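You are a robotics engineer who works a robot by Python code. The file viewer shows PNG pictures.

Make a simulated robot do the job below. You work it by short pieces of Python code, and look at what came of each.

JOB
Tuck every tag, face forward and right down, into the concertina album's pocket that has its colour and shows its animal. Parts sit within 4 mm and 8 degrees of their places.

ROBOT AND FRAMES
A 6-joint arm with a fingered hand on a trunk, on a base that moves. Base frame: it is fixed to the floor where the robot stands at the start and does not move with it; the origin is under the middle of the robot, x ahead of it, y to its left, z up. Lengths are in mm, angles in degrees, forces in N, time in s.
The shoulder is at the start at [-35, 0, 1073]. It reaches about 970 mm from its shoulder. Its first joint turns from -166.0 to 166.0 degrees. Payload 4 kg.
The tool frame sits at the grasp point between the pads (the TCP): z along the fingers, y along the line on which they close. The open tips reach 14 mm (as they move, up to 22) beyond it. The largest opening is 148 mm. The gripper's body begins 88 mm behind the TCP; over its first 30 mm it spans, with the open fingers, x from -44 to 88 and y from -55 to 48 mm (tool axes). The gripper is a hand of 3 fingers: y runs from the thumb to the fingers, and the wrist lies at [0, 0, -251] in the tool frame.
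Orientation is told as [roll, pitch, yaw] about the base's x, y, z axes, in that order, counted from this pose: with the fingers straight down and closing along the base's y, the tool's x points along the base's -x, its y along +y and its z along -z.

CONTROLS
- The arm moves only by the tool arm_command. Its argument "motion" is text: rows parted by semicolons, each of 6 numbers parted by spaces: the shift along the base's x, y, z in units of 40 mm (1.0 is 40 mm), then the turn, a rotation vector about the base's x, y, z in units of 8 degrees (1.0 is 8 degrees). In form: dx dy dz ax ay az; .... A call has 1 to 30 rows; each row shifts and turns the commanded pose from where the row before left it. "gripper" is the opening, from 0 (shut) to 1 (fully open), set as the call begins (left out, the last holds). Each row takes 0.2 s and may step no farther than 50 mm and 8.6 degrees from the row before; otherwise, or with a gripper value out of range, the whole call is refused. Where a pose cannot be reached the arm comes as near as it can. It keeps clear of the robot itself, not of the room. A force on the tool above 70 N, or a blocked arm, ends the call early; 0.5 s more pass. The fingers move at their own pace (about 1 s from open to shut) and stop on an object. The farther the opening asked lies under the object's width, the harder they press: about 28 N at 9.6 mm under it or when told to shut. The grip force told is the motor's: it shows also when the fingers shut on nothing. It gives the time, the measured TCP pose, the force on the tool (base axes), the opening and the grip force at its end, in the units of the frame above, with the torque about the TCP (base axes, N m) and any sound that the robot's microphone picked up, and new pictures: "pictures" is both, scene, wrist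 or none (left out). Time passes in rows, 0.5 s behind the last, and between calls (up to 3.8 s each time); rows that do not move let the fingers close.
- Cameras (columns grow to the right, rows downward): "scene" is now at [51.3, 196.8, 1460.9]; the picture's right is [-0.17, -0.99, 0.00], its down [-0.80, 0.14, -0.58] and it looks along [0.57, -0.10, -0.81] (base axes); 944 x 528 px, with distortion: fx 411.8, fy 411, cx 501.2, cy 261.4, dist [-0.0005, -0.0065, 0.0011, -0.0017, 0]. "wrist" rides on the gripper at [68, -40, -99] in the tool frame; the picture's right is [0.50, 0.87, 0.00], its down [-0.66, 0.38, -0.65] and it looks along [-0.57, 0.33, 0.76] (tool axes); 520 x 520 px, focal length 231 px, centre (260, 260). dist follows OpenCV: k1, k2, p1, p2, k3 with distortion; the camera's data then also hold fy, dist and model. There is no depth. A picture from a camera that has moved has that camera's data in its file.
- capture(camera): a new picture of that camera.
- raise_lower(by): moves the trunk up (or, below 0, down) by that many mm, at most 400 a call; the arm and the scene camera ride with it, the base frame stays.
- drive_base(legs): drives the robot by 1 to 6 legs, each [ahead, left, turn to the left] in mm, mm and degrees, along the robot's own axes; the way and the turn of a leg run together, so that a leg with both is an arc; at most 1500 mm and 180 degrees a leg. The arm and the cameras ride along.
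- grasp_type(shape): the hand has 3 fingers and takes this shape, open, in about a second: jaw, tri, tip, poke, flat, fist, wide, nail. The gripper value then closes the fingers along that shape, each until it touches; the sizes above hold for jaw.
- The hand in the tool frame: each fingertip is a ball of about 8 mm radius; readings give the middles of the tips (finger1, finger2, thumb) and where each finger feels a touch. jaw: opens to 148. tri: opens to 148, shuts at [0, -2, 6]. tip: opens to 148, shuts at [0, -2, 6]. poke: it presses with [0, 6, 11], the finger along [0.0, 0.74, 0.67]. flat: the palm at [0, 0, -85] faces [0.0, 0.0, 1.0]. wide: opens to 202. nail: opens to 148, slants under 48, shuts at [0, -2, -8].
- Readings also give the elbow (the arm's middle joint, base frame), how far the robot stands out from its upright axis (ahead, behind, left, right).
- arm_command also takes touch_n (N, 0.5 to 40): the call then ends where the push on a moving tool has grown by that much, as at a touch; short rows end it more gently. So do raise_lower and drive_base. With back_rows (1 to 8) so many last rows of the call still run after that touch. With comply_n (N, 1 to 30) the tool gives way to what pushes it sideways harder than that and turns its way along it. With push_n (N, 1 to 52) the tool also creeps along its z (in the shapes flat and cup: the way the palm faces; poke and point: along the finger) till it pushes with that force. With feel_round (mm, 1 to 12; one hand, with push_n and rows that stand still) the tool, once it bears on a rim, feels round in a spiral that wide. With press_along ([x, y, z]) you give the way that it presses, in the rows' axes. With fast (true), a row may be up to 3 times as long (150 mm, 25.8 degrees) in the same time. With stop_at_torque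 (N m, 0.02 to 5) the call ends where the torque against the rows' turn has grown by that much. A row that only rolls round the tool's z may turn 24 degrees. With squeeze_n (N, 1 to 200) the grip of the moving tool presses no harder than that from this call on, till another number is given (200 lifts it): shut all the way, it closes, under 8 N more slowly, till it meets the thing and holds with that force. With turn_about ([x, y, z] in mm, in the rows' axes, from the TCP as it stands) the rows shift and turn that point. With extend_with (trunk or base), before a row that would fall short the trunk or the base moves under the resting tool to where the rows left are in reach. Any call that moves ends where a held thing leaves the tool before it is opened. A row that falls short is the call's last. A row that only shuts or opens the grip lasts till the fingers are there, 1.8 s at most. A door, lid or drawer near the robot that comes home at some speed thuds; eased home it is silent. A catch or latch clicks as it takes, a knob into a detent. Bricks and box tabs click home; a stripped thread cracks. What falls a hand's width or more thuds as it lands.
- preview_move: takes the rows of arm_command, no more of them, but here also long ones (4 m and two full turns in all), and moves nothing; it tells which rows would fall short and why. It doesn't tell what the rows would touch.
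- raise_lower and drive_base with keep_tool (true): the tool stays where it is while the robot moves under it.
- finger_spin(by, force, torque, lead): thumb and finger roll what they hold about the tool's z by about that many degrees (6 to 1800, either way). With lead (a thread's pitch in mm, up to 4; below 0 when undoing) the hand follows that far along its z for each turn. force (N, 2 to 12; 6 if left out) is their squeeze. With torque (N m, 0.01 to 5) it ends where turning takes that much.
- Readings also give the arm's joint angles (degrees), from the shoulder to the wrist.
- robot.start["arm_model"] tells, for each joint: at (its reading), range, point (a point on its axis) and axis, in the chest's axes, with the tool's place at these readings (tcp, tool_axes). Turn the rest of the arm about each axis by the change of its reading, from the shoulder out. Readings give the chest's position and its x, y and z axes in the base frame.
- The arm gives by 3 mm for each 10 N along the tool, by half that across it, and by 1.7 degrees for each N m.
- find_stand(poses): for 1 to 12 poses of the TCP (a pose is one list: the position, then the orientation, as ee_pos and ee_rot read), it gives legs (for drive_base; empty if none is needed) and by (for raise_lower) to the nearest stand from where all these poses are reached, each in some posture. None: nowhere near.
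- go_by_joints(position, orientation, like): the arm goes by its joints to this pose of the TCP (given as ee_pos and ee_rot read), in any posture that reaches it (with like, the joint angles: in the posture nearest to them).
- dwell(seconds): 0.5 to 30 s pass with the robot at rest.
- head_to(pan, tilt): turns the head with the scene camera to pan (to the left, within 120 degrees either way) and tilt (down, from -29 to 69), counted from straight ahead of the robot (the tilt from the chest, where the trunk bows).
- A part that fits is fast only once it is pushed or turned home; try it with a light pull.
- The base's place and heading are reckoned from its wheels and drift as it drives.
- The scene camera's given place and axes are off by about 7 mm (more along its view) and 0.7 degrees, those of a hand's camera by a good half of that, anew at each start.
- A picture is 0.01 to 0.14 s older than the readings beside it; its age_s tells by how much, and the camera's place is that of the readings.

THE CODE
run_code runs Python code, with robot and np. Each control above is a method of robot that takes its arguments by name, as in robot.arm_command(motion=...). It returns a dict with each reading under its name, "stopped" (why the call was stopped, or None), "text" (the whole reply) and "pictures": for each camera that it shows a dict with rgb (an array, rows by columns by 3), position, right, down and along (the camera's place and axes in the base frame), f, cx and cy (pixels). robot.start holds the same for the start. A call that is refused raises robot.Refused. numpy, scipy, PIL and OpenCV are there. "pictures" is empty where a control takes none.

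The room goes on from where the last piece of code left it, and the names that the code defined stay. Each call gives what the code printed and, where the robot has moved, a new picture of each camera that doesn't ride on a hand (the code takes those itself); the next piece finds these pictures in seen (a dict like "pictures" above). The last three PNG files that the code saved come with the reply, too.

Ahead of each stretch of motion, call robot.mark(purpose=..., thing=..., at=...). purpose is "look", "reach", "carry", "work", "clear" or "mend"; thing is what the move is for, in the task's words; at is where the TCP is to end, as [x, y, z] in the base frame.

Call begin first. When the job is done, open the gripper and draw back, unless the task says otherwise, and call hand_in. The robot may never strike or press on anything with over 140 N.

Request:
begin()

```text
The code runs in /workdir/runs/start0.
time: 0.0
ee_pos: [326.3, 112.6, 1163.4]
ee_rot: [0.0, 0.0, 0.0]
ft_force: [-0.3, -0.8, 1.0]
ft_torque: [0.01, -0.02, 0.03]
opening: 147.7
gripper_force: 0.2
shape: jaw
fingertips: [[71.1, 41.3, 5.9], [-70.7, 41.4, 5.4], [1.0, -82.2, 6.2]]
joint angles: [-20.4, -10.0, 0.0, 102.7, -3.5, 78.2, -69.1]
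elbow: [1.6, -12.5, 1446.7]
trunk travel left (down, up): [-225.0, 92.0]
robot x, y, heading: [-2.2, 0.3, -0.1]
stands out: [410.0, 302.0, 345.0, 260.0]
chest position: [-64.9, 0.2, 1076.4]
chest axes: [[0.9857, 0.0, -0.1686], [0.0, 1.0, 0.0], [0.1686, 0.0, 0.9857]]
head pan, tilt: [-9.9, 54.3]
at 0 s; pictures: scene
```

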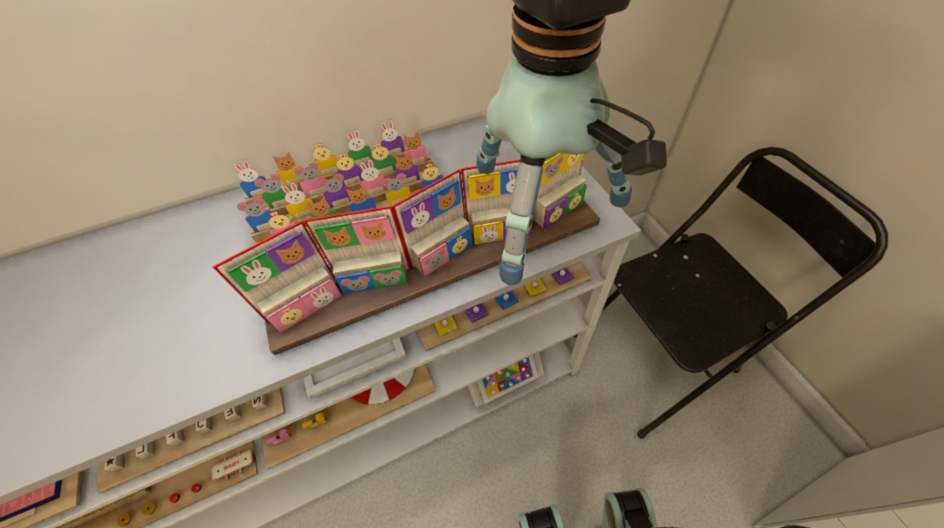

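```python
import cv2, json
from PIL import Image
s=robot.start
for k,v in s.items():
    if k!='pictures': print(k, v)
p=s['pictures']['scene']
print({k:v for k,v in p.items() if k!='rgb'})
im=p['rgb']
def crop(im,x0,y0,x1,y1,sc,name):
    c=im[y0:y1,x0:x1]
    c=cv2.resize(c,None,fx=sc,fy=sc,interpolation=cv2.INTER_CUBIC)
    Image.fromarray(c).save(name)
crop(im,200,100,460,280,5,'a.png')
crop(im,200,140,620,360,3.5,'b.png')
w=robot.capture(camera='wrist')
print(w.keys())
pw=w['pictures']['wrist']
print({k:v for k,v in pw.items() if k!='rgb'})
crop(pw['rgb'],0,0,520,520,2,'c.png')
```

```text
stopped None
text time: 0.0
ee_pos: [326.3, 112.6, 1163.4]
ee_rot: [0.0, 0.0, 0.0]
ft_force: [-0.3, -0.8, 1.0]
ft_torque: [0.01, -0.02, 0.03]
opening: 147.7
gripper_force: 0.2
shape: jaw
fingertips: [[71.1, 41.3, 5.9], [-70.7, 41.4, 5.4], [1.0, -82.2, 6.2]]
joint angles: [-20.4, -10.0, 0.0, 102.7, -3.5, 78.2, -69.1]
elbow: [1.6, -12.5, 1446.7]
trunk travel left (down, up): [-225.0, 92.0]
robot x, y, heading: [-2.2, 0.3, -0.1]
stands out: [410.0, 302.0, 345.0, 260.0]
chest position: [-64.9, 0.2, 1076.4]
chest axes: [[0.9857, 0.0, -0.1686], [0.0, 1.0, 0.0], [0.1686, 0.0, 0.9857]]
head pan, tilt: [-9.9, 54.3]
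time 0.0
ee_pos [326.3, 112.6, 1163.4]
ee_rot [0.0, 0.0, 0.0]
ft_force [-0.3, -0.8, 1.0]
ft_torque [0.01, -0.02, 0.03]
opening 147.7
gripper_force 0.2
shape jaw
fingertips [[71.1, 41.3, 5.9], [-70.7, 41.4, 5.4], [1.0, -82.2, 6.2]]
joint angles [-20.4, -10.0, 0.0, 102.7, -3.5, 78.2, -69.1]
elbow [1.6, -12.5, 1446.7]
trunk travel left (down, up) [-225.0, 92.0]
robot x, y, heading [-2.2, 0.3, -0.1]
stands out [410.0, 302.0, 345.0, 260.0]
chest position [-64.9, 0.2, 1076.4]
chest axes [[0.9857, 0.0, -0.1686], [0.0, 1.0, 0.0], [0.1686, 0.0, 0.9857]]
head pan, tilt [-9.9, 54.3]
arm_model {'at': [-20.43, -10.01, 0.0, 102.71, -3.45, 78.21, -69.13], 'range': [[-164.0, 164.0], [-84.0, 118.0], [0.0, 0.0], [2.0, 147.0], [-164.0, 164.0], [-115.0, 115.0], [-172.0, 172.0]], 'point': [[30.0, 0.0, -167.5], [30.0, 0.0, 0.0], [11.7, -6.8, 110.6], [4.1, -9.6, 375.3], [109.3, 29.5, 408.1], [329.3, 111.5, 397.0], [341.1, 111.5, 328.0]], 'axis': [[0.0, 0.0, -1.0], [-0.3491, 0.9371, 0.0], [0.0, 0.0, 0.0], [-0.3491, 0.9371, 0.0], [0.9361, 0.3487, -0.0471], [-0.3511, 0.9344, -0.0602], [0.1688, -0.0001, -0.9857]], 'slides': [False, False, False, False, False, False, False], 'tcp': [371.6, 111.5, 149.9], 'tool_axes': [[-0.9857, 0.0, -0.1688], [0.0, 1.0, -0.0001], [0.1688, -0.0001, -0.9857]]}
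{'position': array([  51.3,  196.8, 1460.9]), 'right': array([-0.1711, -0.9852,  0.    ]), 'down': array([-0.8004,  0.139 , -0.5832]), 'along': array([ 0.5746, -0.0998, -0.8123]), 'f': 411.8, 'cx': 501.2, 'cy': 261.4, 'fy': 411.0, 'dist': array([-0.0005, -0.0065,  0.0011, -0.0017,  0.    ]), 'model': 'radial', 'age_s': 0.04}
dict_keys(['stopped', 'text', 'taken', 'pictures'])
{'position': array([ 259.4,   72.2, 1262.5]), 'right': array([-5.010e-01,  8.654e-01,  5.000e-04]), 'down': array([0.6553, 0.379 , 0.6533]), 'along': array([ 0.5653,  0.3277, -0.7571]), 'f': 230.9, 'cx': 260.0, 'cy': 260.0, 'age_s': 0.036}
at 0 s; pictures: a.png, b.png, c.png
```

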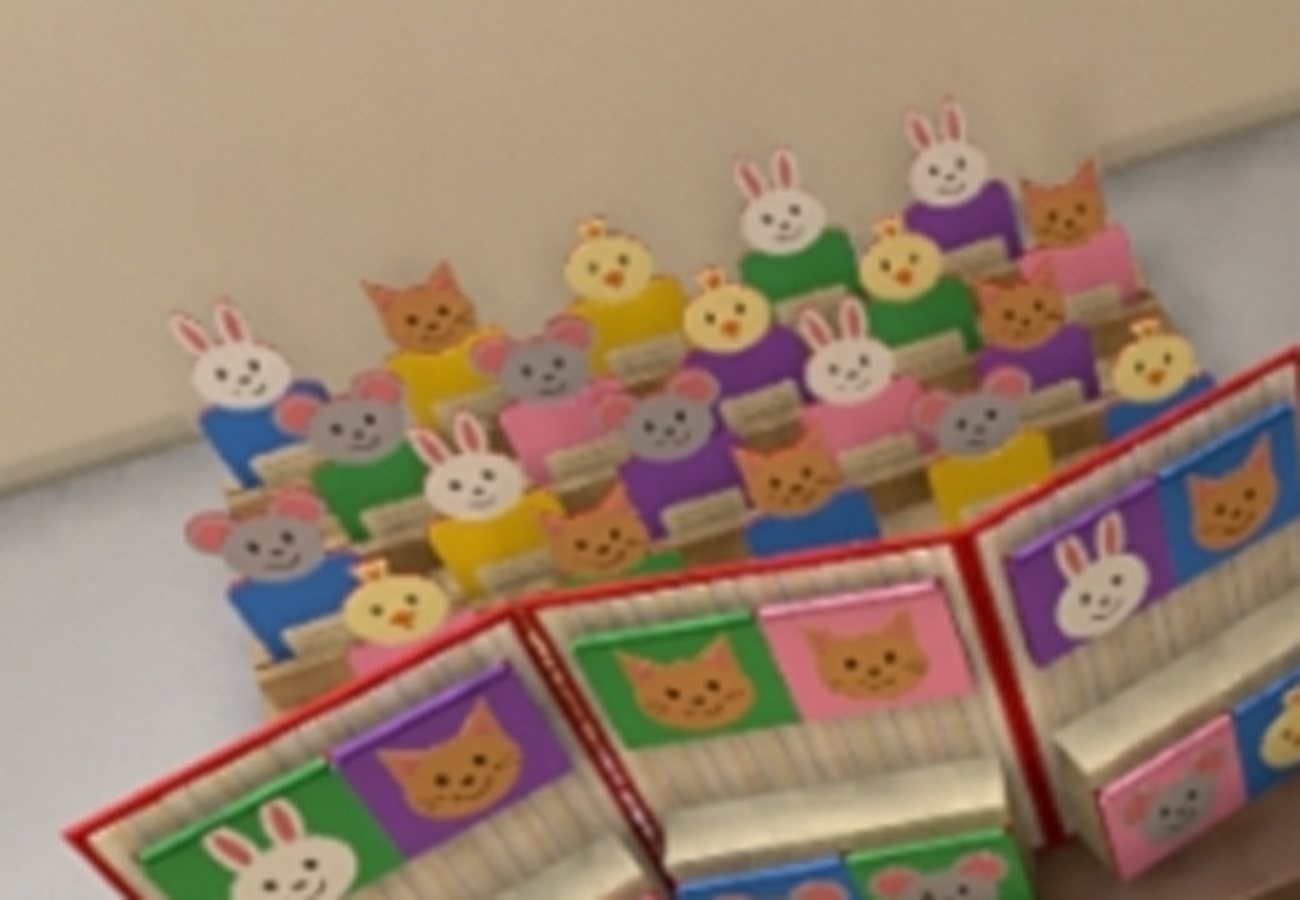

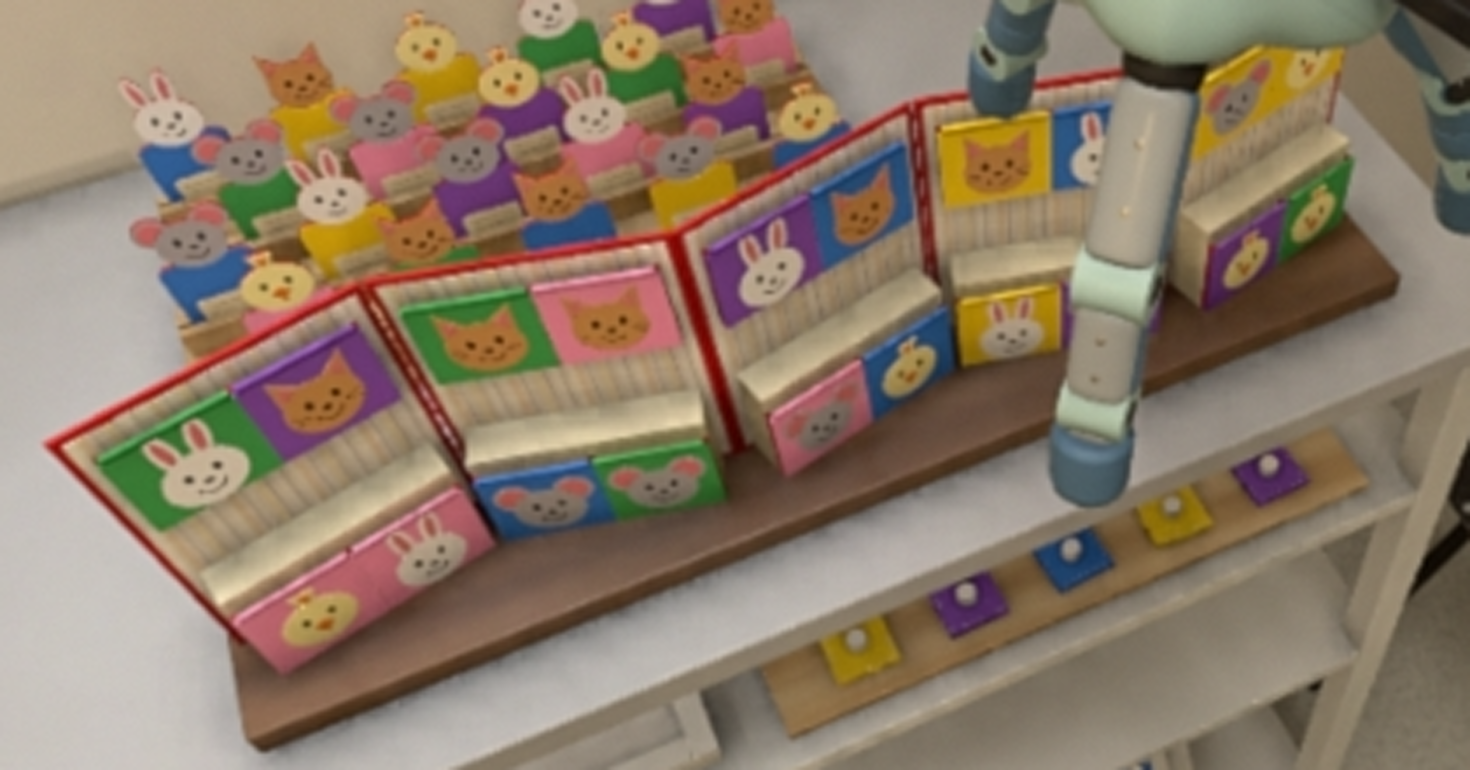

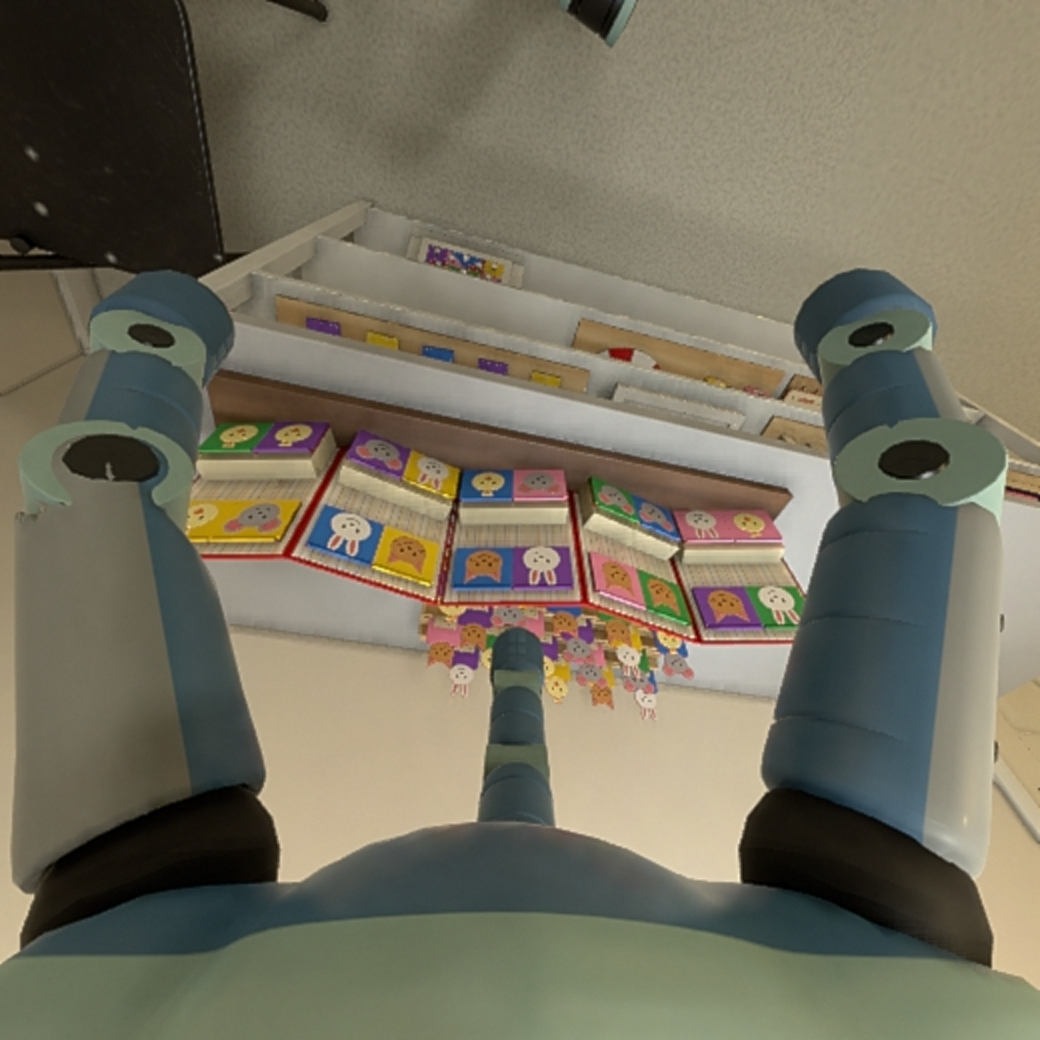

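```python
from scipy.spatial.transform import Rotation as Rot
from scipy.optimize import least_squares
np.set_printoptions(precision=1,suppress=True,linewidth=150)
def camR(c):
    R=np.array([c['right'],c['down'],c['along']],float)
    u,_,vt=np.linalg.svd(R); return u@vt
def Kof(c): return np.array([[c['f'],0,c['cx']],[0,c.get('fy',c['f']),c['cy']],[0,0,1.]])
def Dof(c): return np.array(c.get('dist',np.zeros(5)),float)
def proj(c,P):
    P=np.atleast_2d(np.array(P,float)); X=(P-c['position'])@camR(c).T
    x=X[:,0]/X[:,2]; y=X[:,1]/X[:,2]; k1,k2,p1,p2,k3=Dof(c); r2=x*x+y*y
    g=1+k1*r2+k2*r2**2+k3*r2**3
    xd=x*g+2*p1*x*y+p2*(r2+2*x*x); yd=y*g+p1*(r2+2*y*y)+2*p2*x*y
    K=Kof(c); return np.stack([K[0,0]*xd+K[0,2],K[1,1]*yd+K[1,2]],1)
def ray(c,uv):
    n=cv2.undistortPoints(np.array([[uv]],float),Kof(c),Dof(c))[0,0]
    d=camR(c).T@np.array([n[0],n[1],1.]); return d/np.linalg.norm(d)
def tri(obs):
    A=np.zeros((3,3));b=np.zeros(3)
    for c,uv in obs:
        d=ray(c,uv);M=np.eye(3)-np.outer(d,d);A+=M;b+=M@c['position']
    P=np.linalg.solve(A,b)
    return P,[np.round(proj(c,P)[0]-uv,1) for c,uv in obs]
def onz(c,uv,z):
    d=ray(c,uv); return c['position']+d*(z-c['position'][2])/d[2]
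def zoom(c,x0,y0,x1,y1,sc,name,grid=10,pts=None,lines=None):
    im=c['rgb'] if isinstance(c,dict) else c
    z=cv2.resize(im[y0:y1,x0:x1],None,fx=sc,fy=sc,interpolation=cv2.INTER_CUBIC).copy()
    T=lambda u,v:(int(round((u-x0+.5)*sc-.5)),int(round((v-y0+.5)*sc-.5)))
    if grid:
        for u in range((x0//grid+1)*grid,x1,grid):
            a=T(u,y0); cv2.line(z,(a[0],0),(a[0],8),(0,255,255),1); cv2.putText(z,str(u),(a[0]-12,20),0,.38,(0,255,255),1)
            for v in range((y0//grid+1)*grid,y1,grid): cv2.circle(z,T(u,v),1,(0,255,255),-1)
        for v in range((y0//grid+1)*grid,y1,grid):
            a=T(x0,v); cv2.line(z,(0,a[1]),(8,a[1]),(0,255,255),1); cv2.putText(z,str(v),(10,a[1]+4),0,.38,(0,255,255),1)
    if pts is not None:
        for u,v in pts: cv2.drawMarker(z,T(u,v),(0,0,255),cv2.MARKER_CROSS,9,1)
    if lines is not None:
        for L in lines:
            for a,b in zip(L[:-1],L[1:]):
                if np.all(np.abs(np.r_[a,b])<5000): cv2.line(z,T(*a),T(*b),(0,255,0),1,cv2.LINE_AA)
    if name: Image.fromarray(z).save(name)
    return z
S0=p; W0=pw
zoom(S0,205,190,425,360,6,'a.png')
zoom(S0,390,140,610,290,6,'b.png')
zoom(W0,85,175,415,370,4.5,'c.png')
```

```text
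at 0 s; pictures: a.png, b.png, c.png
```

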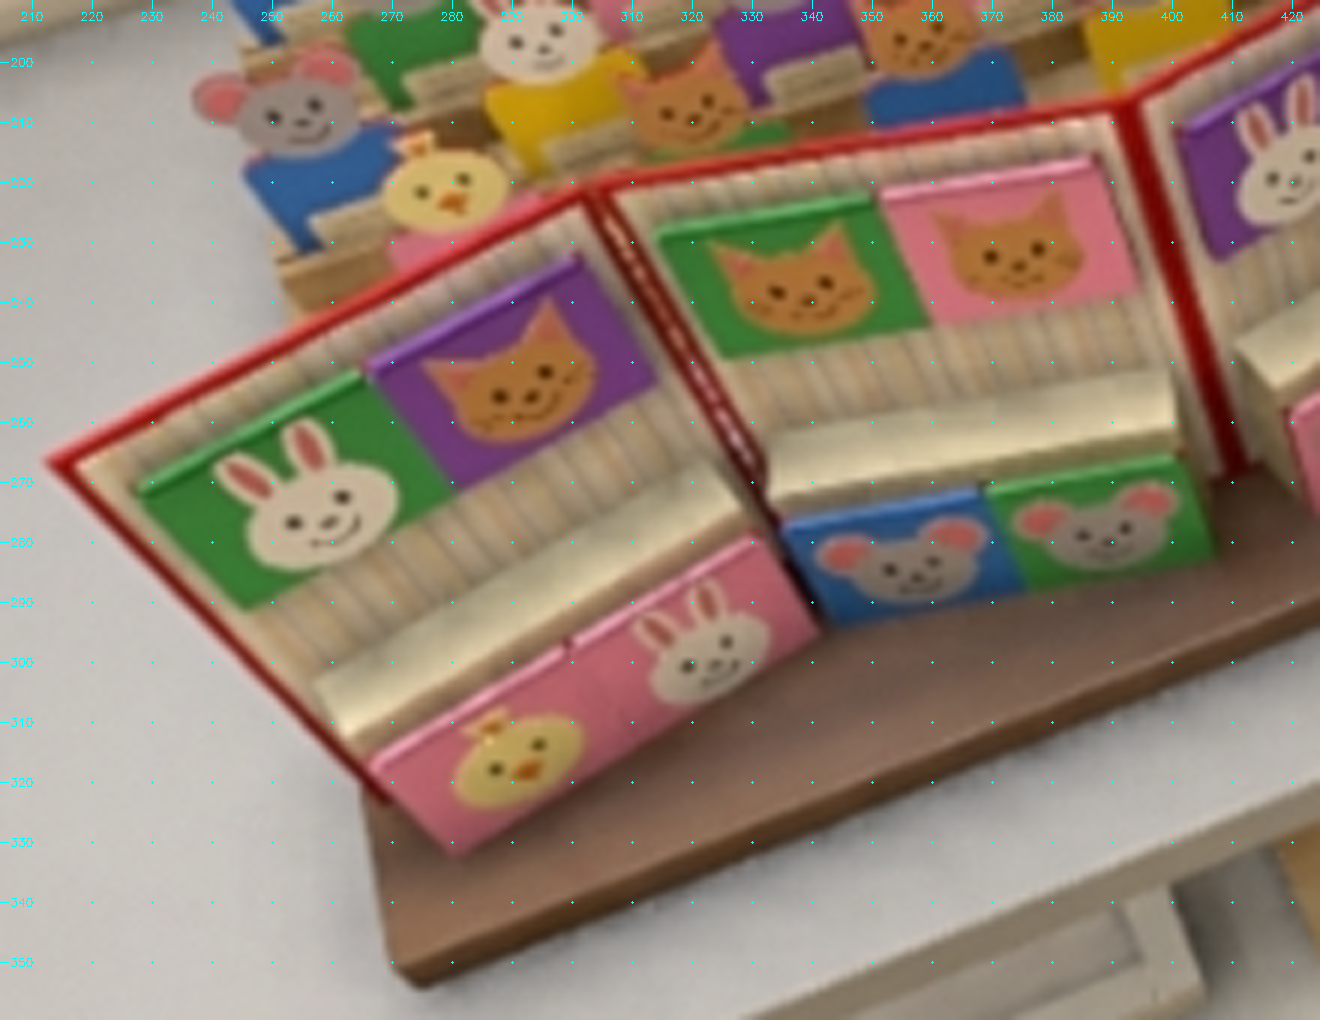

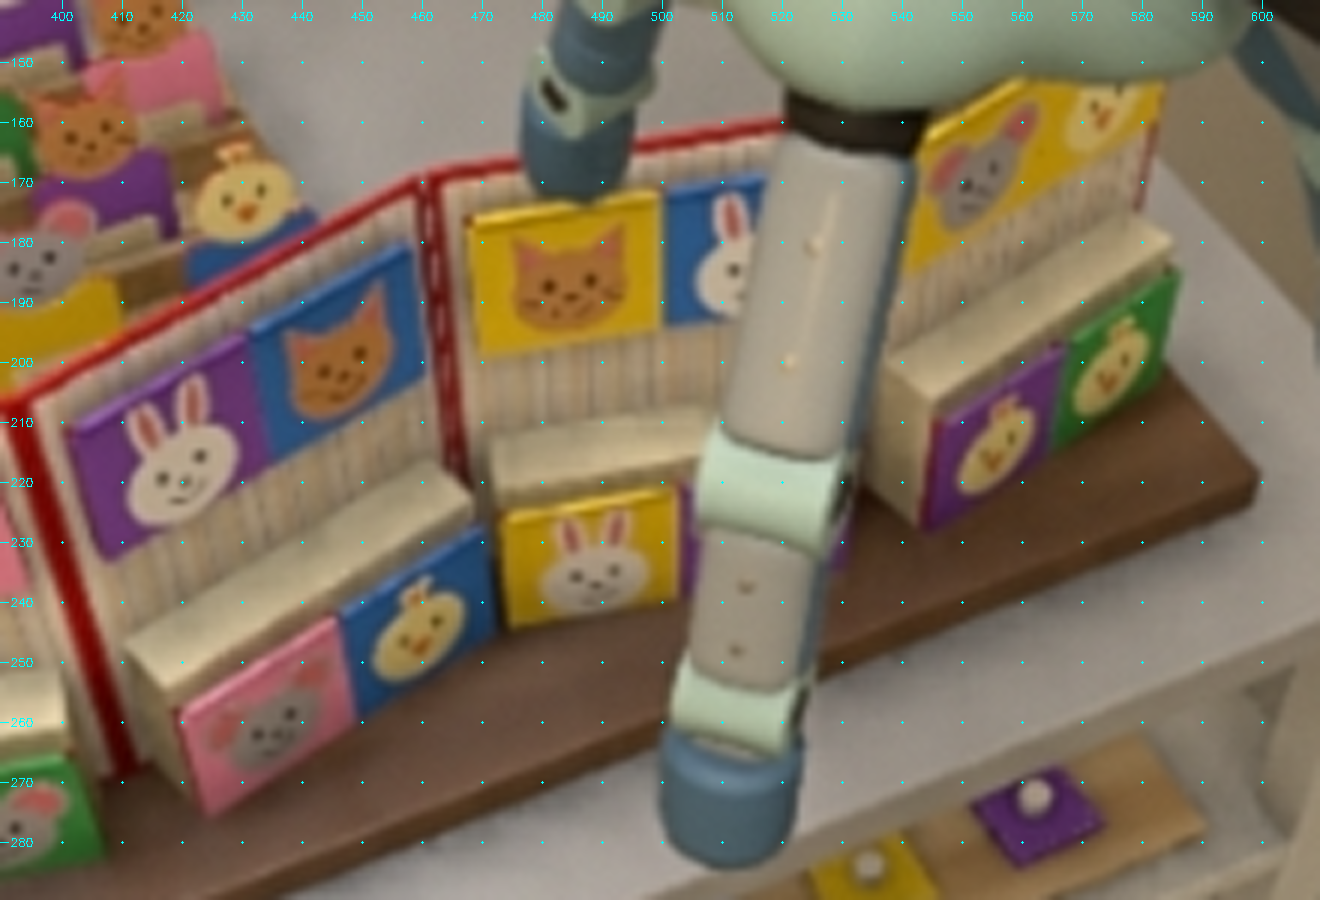

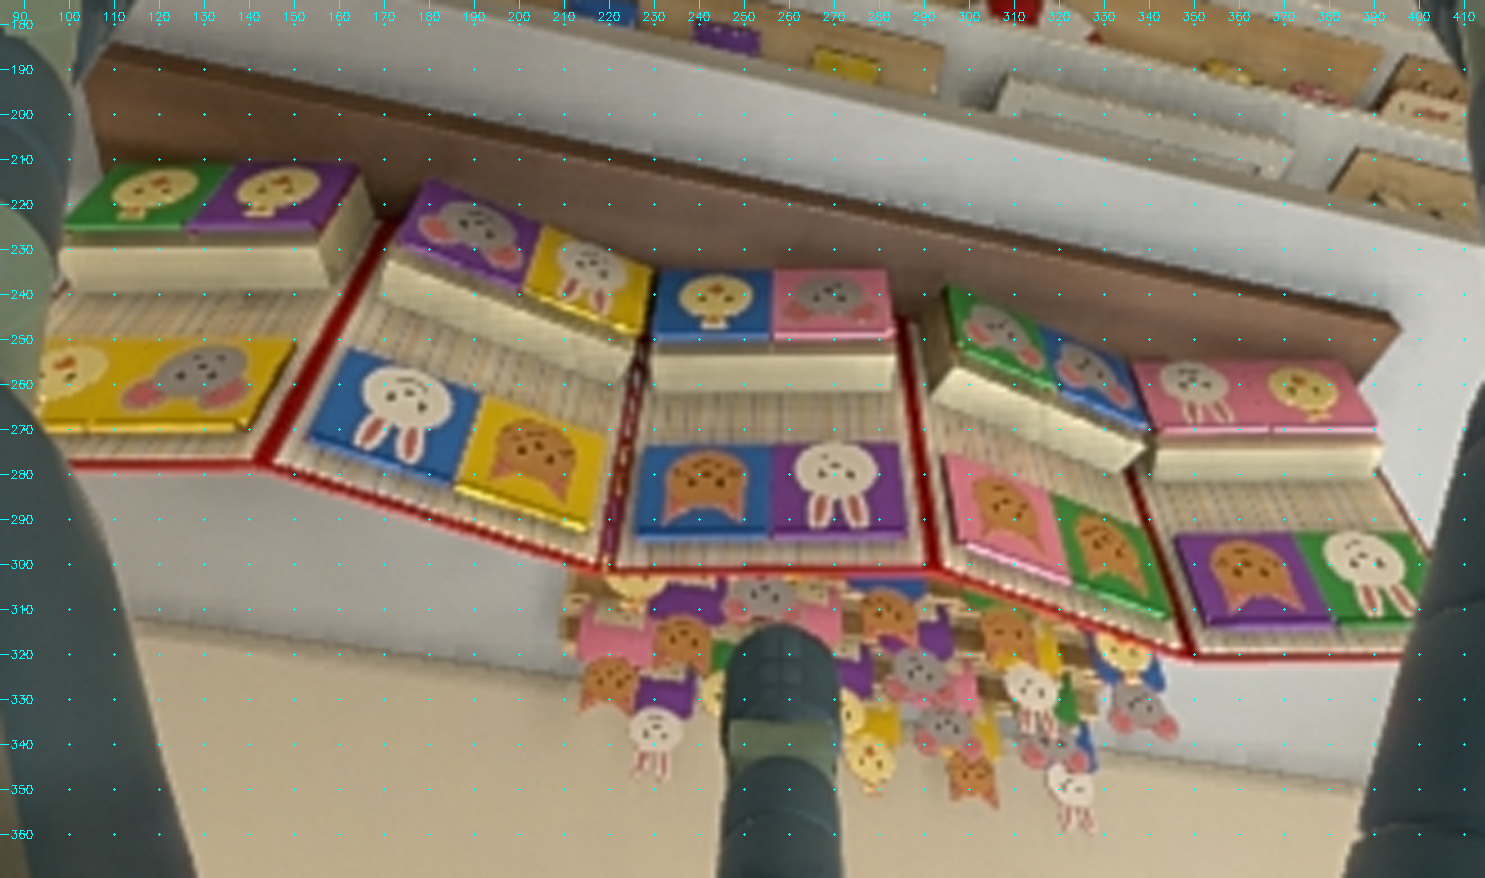

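```python
pairs={
'hinge12top':((303.5,220.5),(349,320.5)),
'hinge23top':((393,206.5),(292,301)),
'hinge34top':((461,169.5),(218.5,301.5)),
'base_FL_top':((270,350),(395.5,247.5)),
'p1_low_BL':((280.5,332),(383,254.5)),
'p1_low_TL':((266,317.5),(390.5,269.5)),
'p1_low_Tmid':((299,297),(367,270.5)),
'p1_up_Tmid':((265.5,251),(381,314)),
'p1_up_TR':((301,232),(353.5,314)),
'p2_up_TL':((314,228.5),(344,311.5)),
'p2_up_Tmid':((351,221.7),(322.5,304)),
'p2_up_TR':((387,216),(298.5,295)),
'p3_up_TL':((401.5,211),(286,294)),
'p3_up_Tmid':((431,195.5),(256,294.5)),
'p3_up_TR':((457.5,181),(226,294.5)),
'p3_up_BL':((407.5,233),(284,273)),
'p3_low_TL':((419.5,258),(283,249.5)),
'p3_low_BL':((425,275.5),(281.5,234.5)),
'p3_low_Tmid':((446,242.5),(256.3,250)),
'p4_up_TL':((468,176),(215,292.5)),
'p4_up_Tmid':((500,171.7),(185.5,282.5)),
'p4_low_TL':((473.5,225),(227,249.5)),
'p5_low_TL':((545,210),(155,226)),
'p5_low_BL':((544.5,228),(164.5,211)),
'p5_low_Tmid':((567,197),(126.5,226)),
'p5_blk_FL':((543.5,205.5),(155,229)),
'p5_blk_BL':((536.5,198.5),(157.5,238.5)),
'p3_blk_FL':((417.5,254),(283.5,253)),
'p3_blk_BL':((410.5,246.5),(283,261.5)),
'bluerabbit':((248.5,175.5),(322.5,350)),
'yellowcat':((285.5,164),(300.3,346.5)),
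'yellowchick':((322.3,154.5),(278,343.5)),
'purplerabbit':((389.5,135),(230.3,337)),
'pinkcat':((413.5,142.5),(219.5,325)),
'bluemouse':((254.8,208.5),(337,331.5)),
'yellowrabbit':((294.8,196.5),(314,327.5)),
'purplemouse':((333.5,184.8),(289,323.5)),
'bluecat':((358,195.5),(282,310)),
'yellowmouse':((394.5,184.3),(254.5,306.5)),
'purplecat':((403.8,162),(236.5,316.5)),
'pinkmouse':((309,174),(295,335.5)),
'greencat':((319,208),(308.5,314.5)),
}
for k,(a,b) in pairs.items():
    P,r=tri([(S0,a),(W0,b)]); print(k,P,r)
```

```text
hinge12top [506.4 418.2 995.6] [array([-0.1, -0.4]), array([ 0.1, -0.3])]
hinge23top [512.6 285.8 995.9] [array([-0.1, -0.6]), array([ 0.2, -0.5])]
hinge34top [581.1 172.7 994.1] [array([-0., -1.]), array([ 0.4, -0.8])]
base_FL_top [390.3 524.6 822.9] [array([0. , 0.1]), array([-0.,  0.])]
p1_low_BL [417.6 508.8 829.8] [array([-0.1, -0.1]), array([ 0. , -0.1])]
p1_low_TL [422.5 513.1 875.1] [array([-0.3, -0.5]), array([ 0.1, -0.4])]
p1_low_Tmid [448.8 462.9 880.8] [array([-0.3, -0.6]), array([ 0.1, -0.4])]
p1_up_Tmid [468.4 472.8 983.2] [array([-0.3, -1. ]), array([ 0.2, -0.7])]
p1_up_TR [496.3 425.7 983.1] [array([-0.2, -0.8]), array([ 0.2, -0.6])]
p2_up_TL [503.8 408.8 978.8] [array([-0.2, -0.6]), array([ 0.1, -0.5])]
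p2_up_Tmid [504.  352.3 982.7] [array([-0.1, -0.4]), array([ 0.1, -0.3])]
p2_up_TR [507.  298.  981.7] [array([-0.1, -0.2]), array([ 0. , -0.2])]
p3_up_TL [514.5 275.5 982.2] [array([-0.2, -0.8]), array([ 0.2, -0.7])]
p3_up_Tmid [539.9 227.2 984.1] [array([-0.2, -1.3]), array([ 0.4, -1.1])]
p3_up_TR [569.6 181.1 981.5] [array([-0.1, -1.6]), array([ 0.6, -1.3])]
p3_up_BL [514.6 276.2 927.1] [array([-0.1, -0.4]), array([ 0.1, -0.3])]
p3_low_TL [495.1 265.  879.4] [array([-0.2, -0.3]), array([ 0. , -0.3])]
p3_low_BL [491.8 263.3 828.9] [array([-0.2, -0.4]), array([ 0. , -0.4])]
p3_low_Tmid [523.  216.4 879.5] [array([-0.4, -0.9]), array([ 0.1, -0.8])]
p4_up_TL [578.7 162.3 979.7] [array([-0. , -0.7]), array([ 0.3, -0.6])]
p4_up_Tmid [580.  107.  979.7] [array([-0. , -0.7]), array([ 0.3, -0.6])]
p4_low_TL [551.6 162.1 882.7] [array([-0.1, -0.3]), array([ 0.1, -0.3])]
p5_low_TL [596.4  12.9 848.3] [array([-0.2, -0.4]), array([ 0. , -0.4])]
p5_low_BL [569.6  17.9 823.4] [array([-0.1, -0.1]), array([-0. , -0.1])]
p5_low_Tmid [613.8 -35.5 860.9] [array([-0.4, -0.9]), array([ 0.1, -0.9])]
p5_blk_FL [593.6  17.2 863. ] [array([0.2, 0.3]), array([-0. ,  0.4])]
p5_blk_BL [611.   27.9 867.3] [array([0.1, 0.2]), array([-0. ,  0.2])]
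p3_blk_FL [497.2 266.7 888.3] [array([-0.1, -0.2]), array([ 0. , -0.2])]
p3_blk_BL [515.7 278.  889.5] [array([-0.2, -0.5]), array([ 0.1, -0.5])]
bluerabbit [754.1 588.5 894.1] [array([-0.3, -2.4]), array([ 0.6, -1.4])]
yellowcat [781.2 522.3 889. ] [array([-0.1, -1.6]), array([ 0.4, -1. ])]
yellowchick [795.1 448.2 892.4] [array([-0. , -1.9]), array([ 0.6, -1.2])]
purplerabbit [840.4 308.7 889.2] [array([ 0.2, -1.6]), array([ 0.7, -1. ])]
pinkcat [810.9 259.  883. ] [array([ 0.1, -0.8]), array([ 0.3, -0.6])]
bluemouse [659.3 562.6 890. ] [array([-0.3, -1.4]), array([ 0.3, -0.9])]
yellowrabbit [676.  490.9 891.5] [array([-0.2, -0.9]), array([ 0.2, -0.6])]
purplemouse [697.8 420.4 889.7] [array([-0.1, -0.8]), array([ 0.2, -0.5])]
bluecat [661.9 372.9 886. ] [array([-0.1, -0.3]), array([ 0.1, -0.2])]
yellowmouse [684.2 302.7 885.1] [array([-0.1, -1. ]), array([ 0.3, -0.7])]
purplecat [748.2 282.1 884.5] [array([-0. , -0.8]), array([ 0.3, -0.6])]
pinkmouse [739.6 471.3 889.1] [array([-0.1, -1. ]), array([ 0.3, -0.7])]
greencat [640.6 444.4 887.1] [array([-0.1, -0.6]), array([ 0.1, -0.4])]
at 0 s; pictures: none, as the robot has not moved
```

```python
import time
th=np.radians(16); U=np.array([np.cos(th),np.sin(th),0]); V=np.array([-np.sin(th),np.cos(th),0]); Z=np.array([0,0,1.])
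uv=lambda P:np.array([P@U,P@V,P[2]])
zoom(S0,480,440,760,528,5,'a.png')
zoom(S0,220,105,450,245,6,'b.png')
zoom(S0,540,150,700,400,5,'c.png')
for nm,px,z in [('shelf FR corner',(640,230),812),('shelf front',(0,497),812),('shelf front2',(300,376),812),('wall',(0,260),812),('wall',(200,199),812),('wall',(480,117),812),
               ('wheel',(540,508),150),('wheel',(630,491),150),('wheel',(630,491),250),('wheel',(630,491),60),('leg foot',(575,374),0),('chair foot',(641,435),0),('board FR',(599,218),824),('board FL',(270,350),824)]:
    P=onz(S0,px,z); print(nm,P,uv(P))
print(tri([(S0,(641,435)),(W0,(162,6))]))
print(tri([(S0,(575,374)),(W0,(184,102))]))
for P in [[754,588,890],[840,308,890],[811,259,890]]:
    print(P,robot.find_stand(poses=[P+[0,0,-74]])['text'])
print(robot.find_stand(poses=[[754,588,890,0,0,-74],[840,308,890,0,0,-74],[754,588,1000,0,0,-74],[440,490,900,0,0,-60],[630,-40,1060,0,0,-60],[460,500,1060,0,0,-60]]))
```

```text
shelf FR corner [ 540.  -177.9  812. ] [ 470.1 -319.8  812. ]
shelf front [231.9 872.5 812. ] [463.4 774.8 812. ]
shelf front2 [341.2 475.8 812. ] [459.2 363.3 812. ]
wall [ 683.8 1086.7  812. ] [956.8 856.1 812. ]
wall [788.3 733.9 812. ] [960.1 488.2 812. ]
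wall [975.6  91.9 812. ] [ 963.1 -180.5  812. ]
wheel [139.8  72.8 150. ] [154.4  31.5 150. ]
wheel [ 136.1 -184.8  150. ] [  79.9 -215.1  150. ]
wheel [ 129.6 -155.7  250. ] [  81.7 -185.4  250. ]
wheel [ 141.9 -211.    60. ] [  78.3 -241.9   60. ]
leg foot [ 539.3 -161.6    0. ] [ 473.8 -304.     0. ]
chair foot [ 297.3 -322.5    0. ] [ 196.8 -392.     0. ]
board FR [576.1 -99.2 824. ] [ 526.5 -254.2  824. ]
board FL [389.9 524.1 824. ] [519.2 396.4 824. ]
(array([ 309.6, -342.8,  -67.2]), [array([-1.1, -0.1]), array([-0.9, -1.1])])
(array([ 569.1, -174.8,  -77.8]), [array([-1.8, -0.7]), array([-1. , -1.6])])
[754, 588, 890] legs: None
by: None
[840, 308, 890] legs: None
by: None
[811, 259, 890] legs: [[150.0, 150.0, 0.0], [0.0, 0.0, -60.0]]
by: 0.0
{'stopped': None, 'text': 'legs: None\nby: None', 'legs': None, 'by': None, 'pictures': {}}
at 0 s; pictures: scene, a.png, b.png, c.png
```

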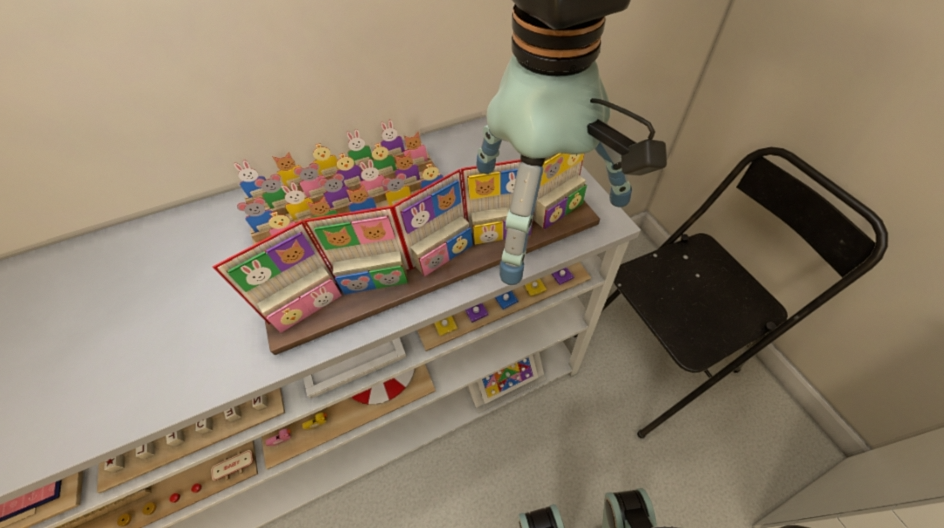

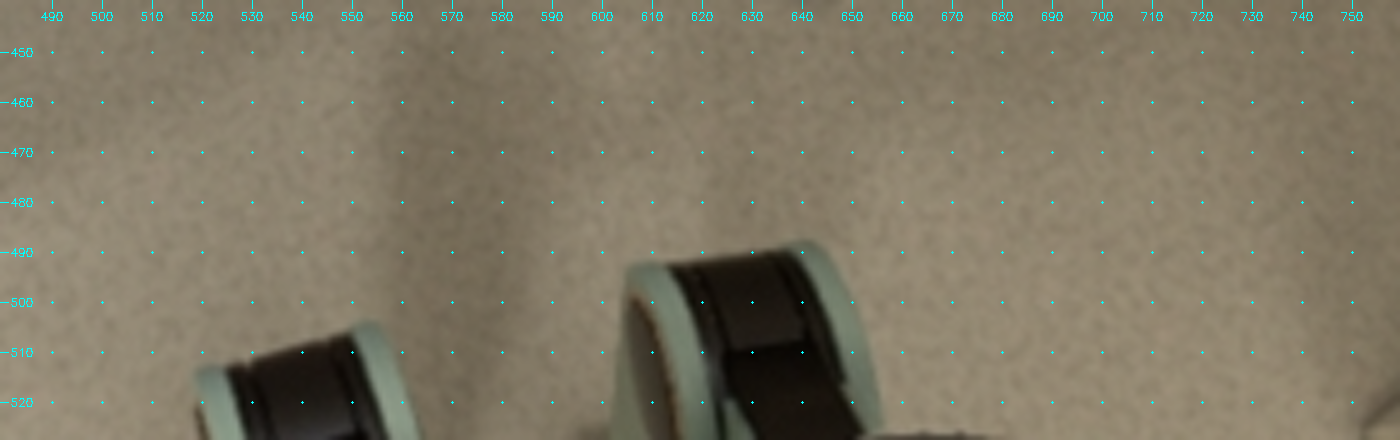

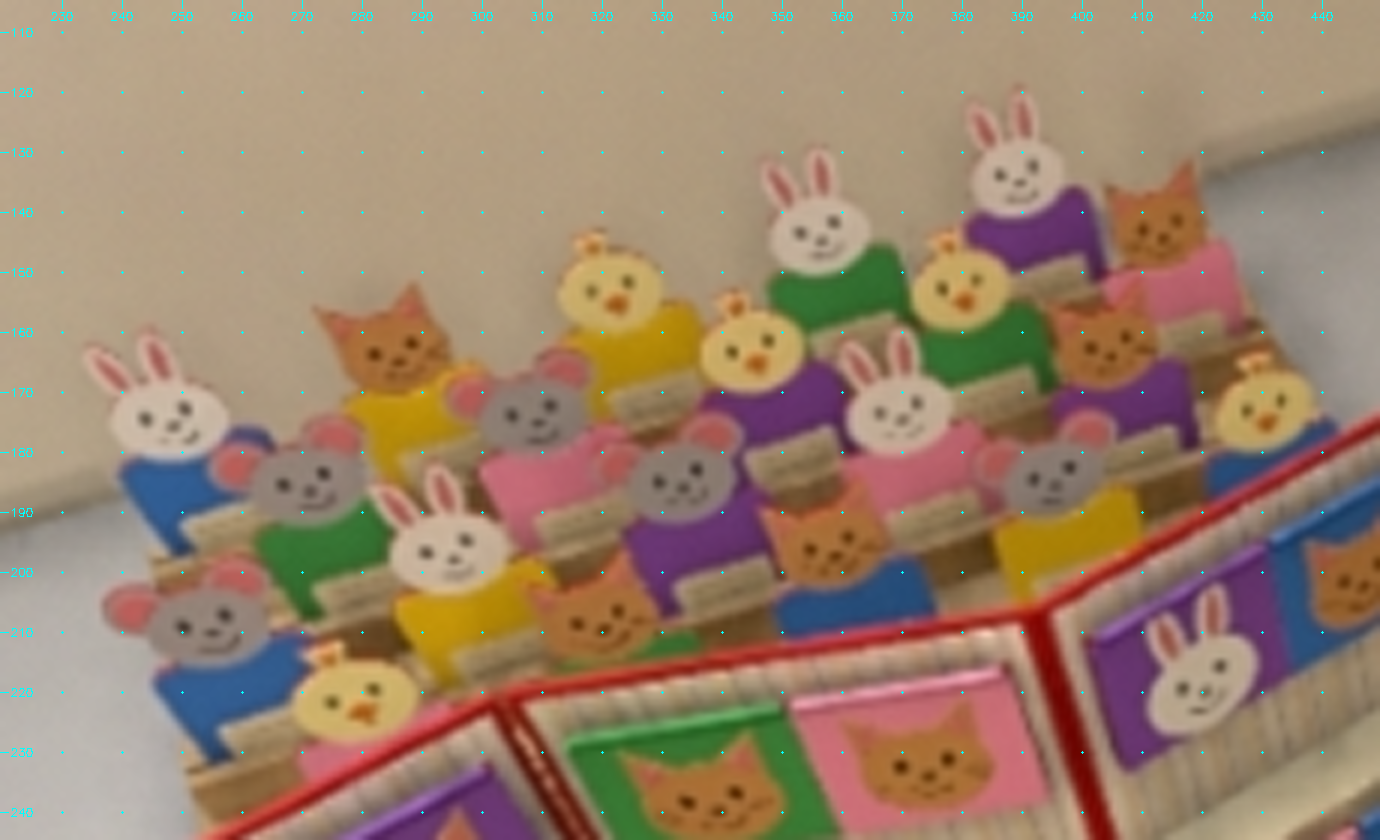

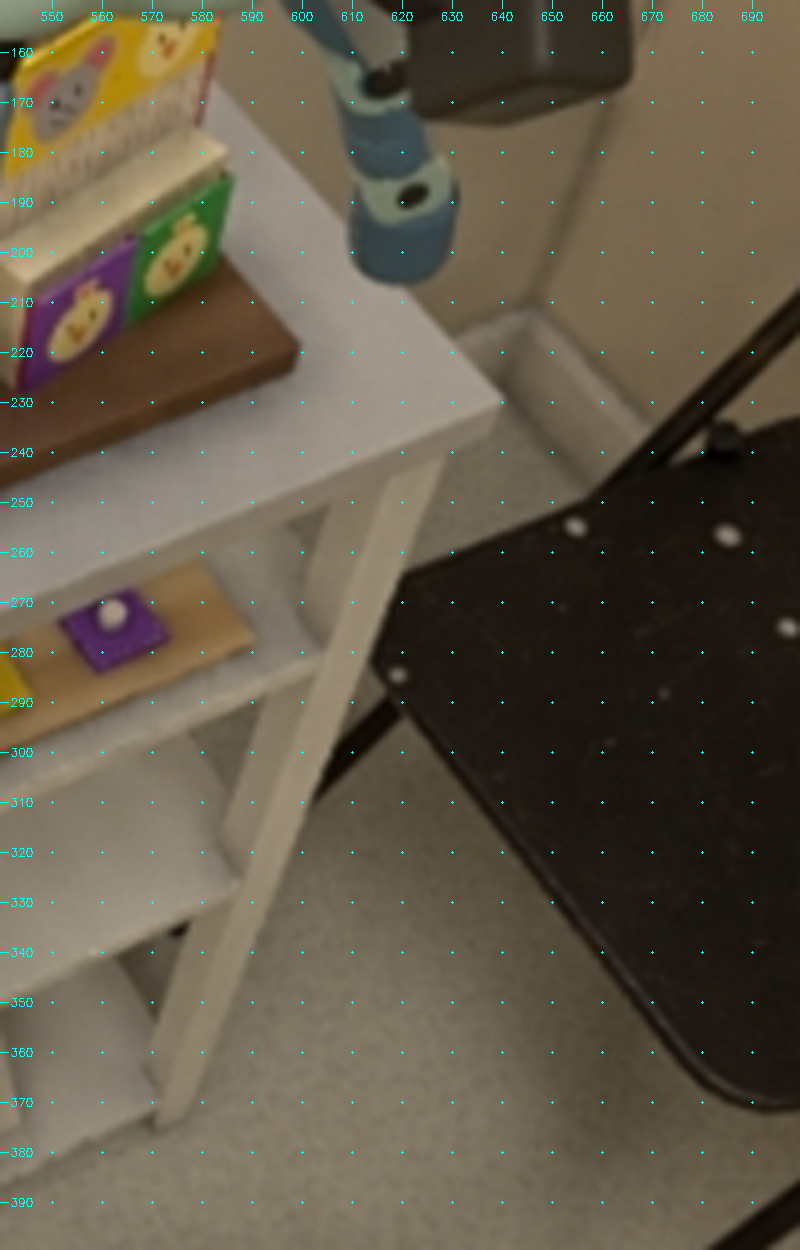

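```python
R0=np.array([[-1,0,0],[0,1,0],[0,0,-1.]]).T
def Rof(rpy): return Rot.from_euler('xyz',rpy,degrees=True).as_matrix()@R0
def rpyof(R): return Rot.from_matrix(R@R0.T).as_euler('xyz',degrees=True)
def row(dp,dR): 
    rv=Rot.from_matrix(dR).as_rotvec(degrees=True)
    return ' '.join('%.5f'%x for x in np.r_[np.array(dp)/40,rv/8])
p0=np.array(s['ee_pos']);Rc=Rof(s['ee_rot'])
for x in [640,660,680,700,730,760,800]:
    P=np.array([x,0,895.])
    r=robot.preview_move(motion=row(P-p0,Rof([0,0,-90])@Rc.T))
    print(x,r['text'].replace('\n',' | '), '||',robot.find_stand(poses=[list(P)+[0,0,-90]])['text'].replace('\n',' | '))
for P in [[620,0,1070],[650,0,1070],[650,0,1000],[300,0,895],[250,0,895],[200,0,895],[270,160,895],[270,160,1070],[270,250,1070],[300,-430,895],[300,0,1070]]:
    P=np.array(P,float)
    r=robot.preview_move(motion=row(P-p0,Rof([0,0,-90])@Rc.T))
    print(P,r['text'].replace('\n',' | '))
```

```text
640 every row is in reach | fingertips at the last pose, as now bent (base frame): [[682.0, 70.0, 888.0], [682.0, -72.0, 888.0], [559.0, -1.0, 888.0]] || legs: [[150.0, 0.0, 0.0]] | by: 0.0
660 every row is in reach | fingertips at the last pose, as now bent (base frame): [[702.0, 70.0, 888.0], [702.0, -72.0, 888.0], [579.0, -1.0, 888.0]] || legs: [[150.0, 0.0, 0.0]] | by: 0.0
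680 every row is in reach | fingertips at the last pose, as now bent (base frame): [[722.0, 70.0, 888.0], [722.0, -72.0, 888.0], [599.0, -1.0, 888.0]] || legs: [[150.0, 0.0, 0.0]] | by: 0.0
700 would fall short: row 1 (row 1: the arm is stretched; short by 22.0 mm and 4.0 degrees; the last pose is in reach with the trunk moved by 50.0 mm; with extend_with the robot looks for a place from which the rows are in reach) | fingertips at the last pose, as now bent (base frame): [[742.0, 70.0, 888.0], [742.0, -72.0, 888.0], [619.0, -1.0, 888.0]] || legs: [[150.0, 0.0, 0.0]] | by: 0.0
730 would fall short: row 1 (row 1: the arm is stretched; short by 61.0 mm and 11.0 degrees; no clear posture reaches the last pose from here; it does with the base 100.0 mm ahead and 0.0 to the left; it does with the tool turned by [0.0, -30.0, 0.0] degrees about the base axes; with extend_with the robot looks for a place from which the rows are in reach) | fingertips at the last pose, as now bent (base frame): [[772.0, 70.0, 888.0], [772.0, -72.0, 888.0], [649.0, -1.0, 888.0]] || legs: [[150.0, 0.0, 0.0]] | by: 0.0
760 would fall short: row 1 (row 1: the arm is stretched; short by 98.0 mm and 17.0 degrees; no clear posture reaches the last pose from here; it does with the base 200.0 mm ahead and 0.0 to the left; it does with the tool turned by [0.0, -30.0, 0.0] degrees about the base axes; with extend_with the robot looks for a place from which the rows are in reach) | fingertips at the last pose, as now bent (base frame): [[802.0, 70.0, 888.0], [802.0, -72.0, 888.0], [679.0, -1.0, 888.0]] || legs: [[150.0, 0.0, 0.0]] | by: 0.0
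800 would fall short: row 1 (row 1: the arm is stretched; short by 148.0 mm and 23.0 degrees; no clear posture reaches the last pose from here; it does with the base 200.0 mm ahead and 0.0 to the left; with extend_with the robot looks for a place from which the rows are in reach) | fingertips at the last pose, as now bent (base frame): [[842.0, 70.0, 888.0], [842.0, -72.0, 888.0], [719.0, -1.0, 888.0]] || legs: [[150.0, 0.0, 0.0], [0.0, 0.0, -15.0]] | by: 0.0
[ 620.    0. 1070.] every row is in reach | fingertips at the last pose, as now bent (base frame): [[662.0, 70.0, 1063.0], [662.0, -72.0, 1063.0], [539.0, -1.0, 1063.0]]
[ 650.    0. 1070.] would fall short: row 1 (row 1: the arm is stretched; short by 7.0 mm and 2.0 degrees; the last pose is in reach with the trunk moved by 50.0 mm; with extend_with the robot looks for a place from which the rows are in reach) | fingertips at the last pose, as now bent (base frame): [[692.0, 70.0, 1063.0], [692.0, -72.0, 1063.0], [569.0, -1.0, 1063.0]]
[ 650.    0. 1000.] every row is in reach | fingertips at the last pose, as now bent (base frame): [[692.0, 70.0, 993.0], [692.0, -72.0, 993.0], [569.0, -1.0, 993.0]]
[300.   0. 895.] every row is in reach | fingertips at the last pose, as now bent (base frame): [[342.0, 70.0, 888.0], [342.0, -72.0, 888.0], [219.0, -1.0, 888.0]]
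[250.   0. 895.] every row is in reach | fingertips at the last pose, as now bent (base frame): [[292.0, 70.0, 888.0], [292.0, -72.0, 888.0], [169.0, -1.0, 888.0]]
[200.   0. 895.] would fall short: row 1 (row 1: joint 3 at its end (1 is at the shoulder); short by 49.0 mm and 13.0 degrees; the last pose is in reach with the trunk moved by -100.0 mm; with extend_with the robot looks for a place from which the rows are in reach) | fingertips at the last pose, as now bent (base frame): [[242.0, 70.0, 888.0], [242.0, -72.0, 888.0], [119.0, -1.0, 888.0]]
[270. 160. 895.] every row is in reach | fingertips at the last pose, as now bent (base frame): [[312.0, 230.0, 888.0], [312.0, 88.0, 888.0], [189.0, 159.0, 888.0]]
[ 270.  160. 1070.] every row is in reach | fingertips at the last pose, as now bent (base frame): [[312.0, 230.0, 1063.0], [312.0, 88.0, 1063.0], [189.0, 159.0, 1063.0]]
[ 270.  250. 1070.] every row is in reach | fingertips at the last pose, as now bent (base frame): [[312.0, 320.0, 1063.0], [312.0, 178.0, 1063.0], [189.0, 249.0, 1063.0]]
[ 300. -430.  895.] every row is in reach | fingertips at the last pose, as now bent (base frame): [[342.0, -360.0, 888.0], [342.0, -502.0, 888.0], [219.0, -431.0, 888.0]]
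[ 300.    0. 1070.] every row is in reach | fingertips at the last pose, as now bent (base frame): [[342.0, 70.0, 1063.0], [342.0, -72.0, 1063.0], [219.0, -1.0, 1063.0]]
at 0 s; pictures: scene
```

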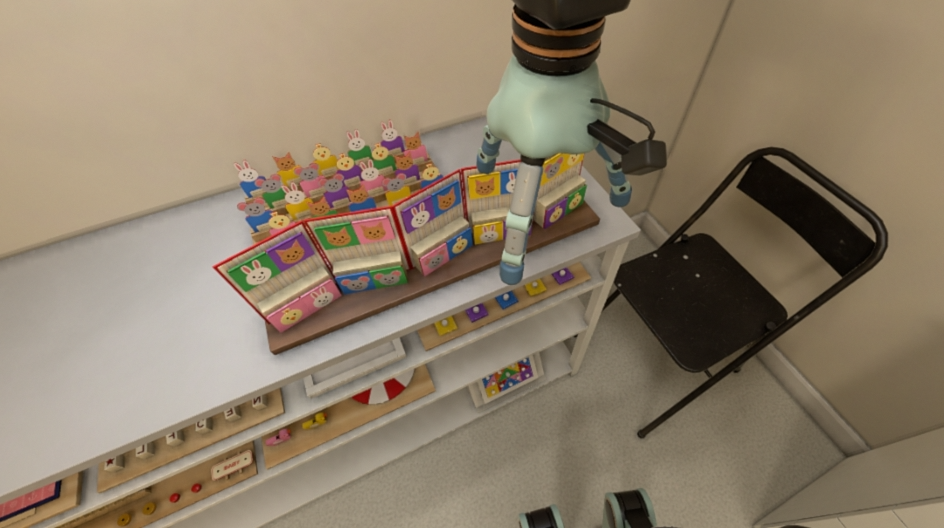

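```python
LOG=[]; PICS=[]
st={'p':np.array(s['ee_pos'],float),'R':Rof(s['ee_rot'])}   # commanded pose
def rep(r,short=False):
    print('t',r['time'],'pos',r['ee_pos'],'rot',r['ee_rot'],'F',r['ft_force'],'T',r['ft_torque'],'open',r['opening'],'gf',r['gripper_force'],'stop',r['stopped'])
    if not short:
        for l in r['text'].split('\n'):
            if not l.startswith(('time','ee_','ft_','opening','gripper_force','shape','elbow','stands','chest axes','head','trunk')): print('   ',l)
def keep(r,tag=''):
    LOG.append({k:v for k,v in r.items() if k!='pictures'})
    for k,c in r['pictures'].items():
        c=dict(c); c['cam']=k; c['ee_pos']=np.array(r['ee_pos']); c['ee_R']=Rof(r['ee_rot']); c['tag']=tag; c['tips']=np.array(r['fingertips']); c['base']=r.get('robot x, y, heading'); PICS.append(c)
def seg_rows(p0,R0_,p1,R1,step=40,astep=7.5,n=None):
    rv=Rot.from_matrix(R1@R0_.T).as_rotvec()
    if n is None: n=int(max(1,np.ceil(np.linalg.norm(p1-p0)/step-1e-9),np.ceil(np.degrees(np.linalg.norm(rv))/astep-1e-9)))
    return [row((p1-p0)/n,Rot.from_rotvec(rv/n).as_matrix())]*n
robot.mark(purpose='reach',thing='pink chick tag',at=[320,20,1120])
P1=np.array([320,20,1120.]);R1=Rof([0,0,-90])
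rows=seg_rows(st['p'],st['R'],P1,R1,astep=8.2)
r=robot.arm_command(motion=';'.join(rows),gripper=0.17,pictures='both'); keep(r,'preshape'); rep(r)
st['p'],st['R']=P1,R1
print(r.keys())
zoom(PICS[-1] if PICS[-1]['cam']=='wrist' else PICS[-2],0,0,520,520,2,'a.png',grid=0)
sc=[c for c in PICS if c['cam']=='scene'][-1]
print(proj(sc,P1))
zoom(sc,480,0,780,280,4,'b.png')
```

```text
t 2.7 pos [322.8, 18.2, 1119.0] rot [-0.3, 0.2, -89.9] F [0.6, -0.2, 0.4] T [0.0, -0.01, -0.01] open 26.4 gf 0.1 stop None
    fingertips: [[12.6, 8.1, 3.6], [-13.0, 8.1, 3.8], [-0.1, -19.0, 3.9]]
    joint angles: [-3.4, -12.4, 0.0, 112.1, -0.3, 70.9, 3.4]
    joints allow a turn about the tool's z of: [160.0, -170.0]
    robot x, y, heading: [-2.2, 0.3, -0.1]
    chest position: [-64.9, 0.2, 1076.4]
dict_keys(['stopped', 'text', 'time', 'ee_pos', 'ee_rot', 'ft_force', 'ft_torque', 'opening', 'gripper_force', 'shape', 'fingertips', 'joint angles', 'elbow', "joints allow a turn about the tool's z of", 'trunk travel left (down, up)', 'robot x, y, heading', 'stands out', 'chest position', 'chest axes', 'head pan, tilt', 'pictures'])
[[618.6 224.1]]
at 3 s; pictures: scene, a.png, b.png
```

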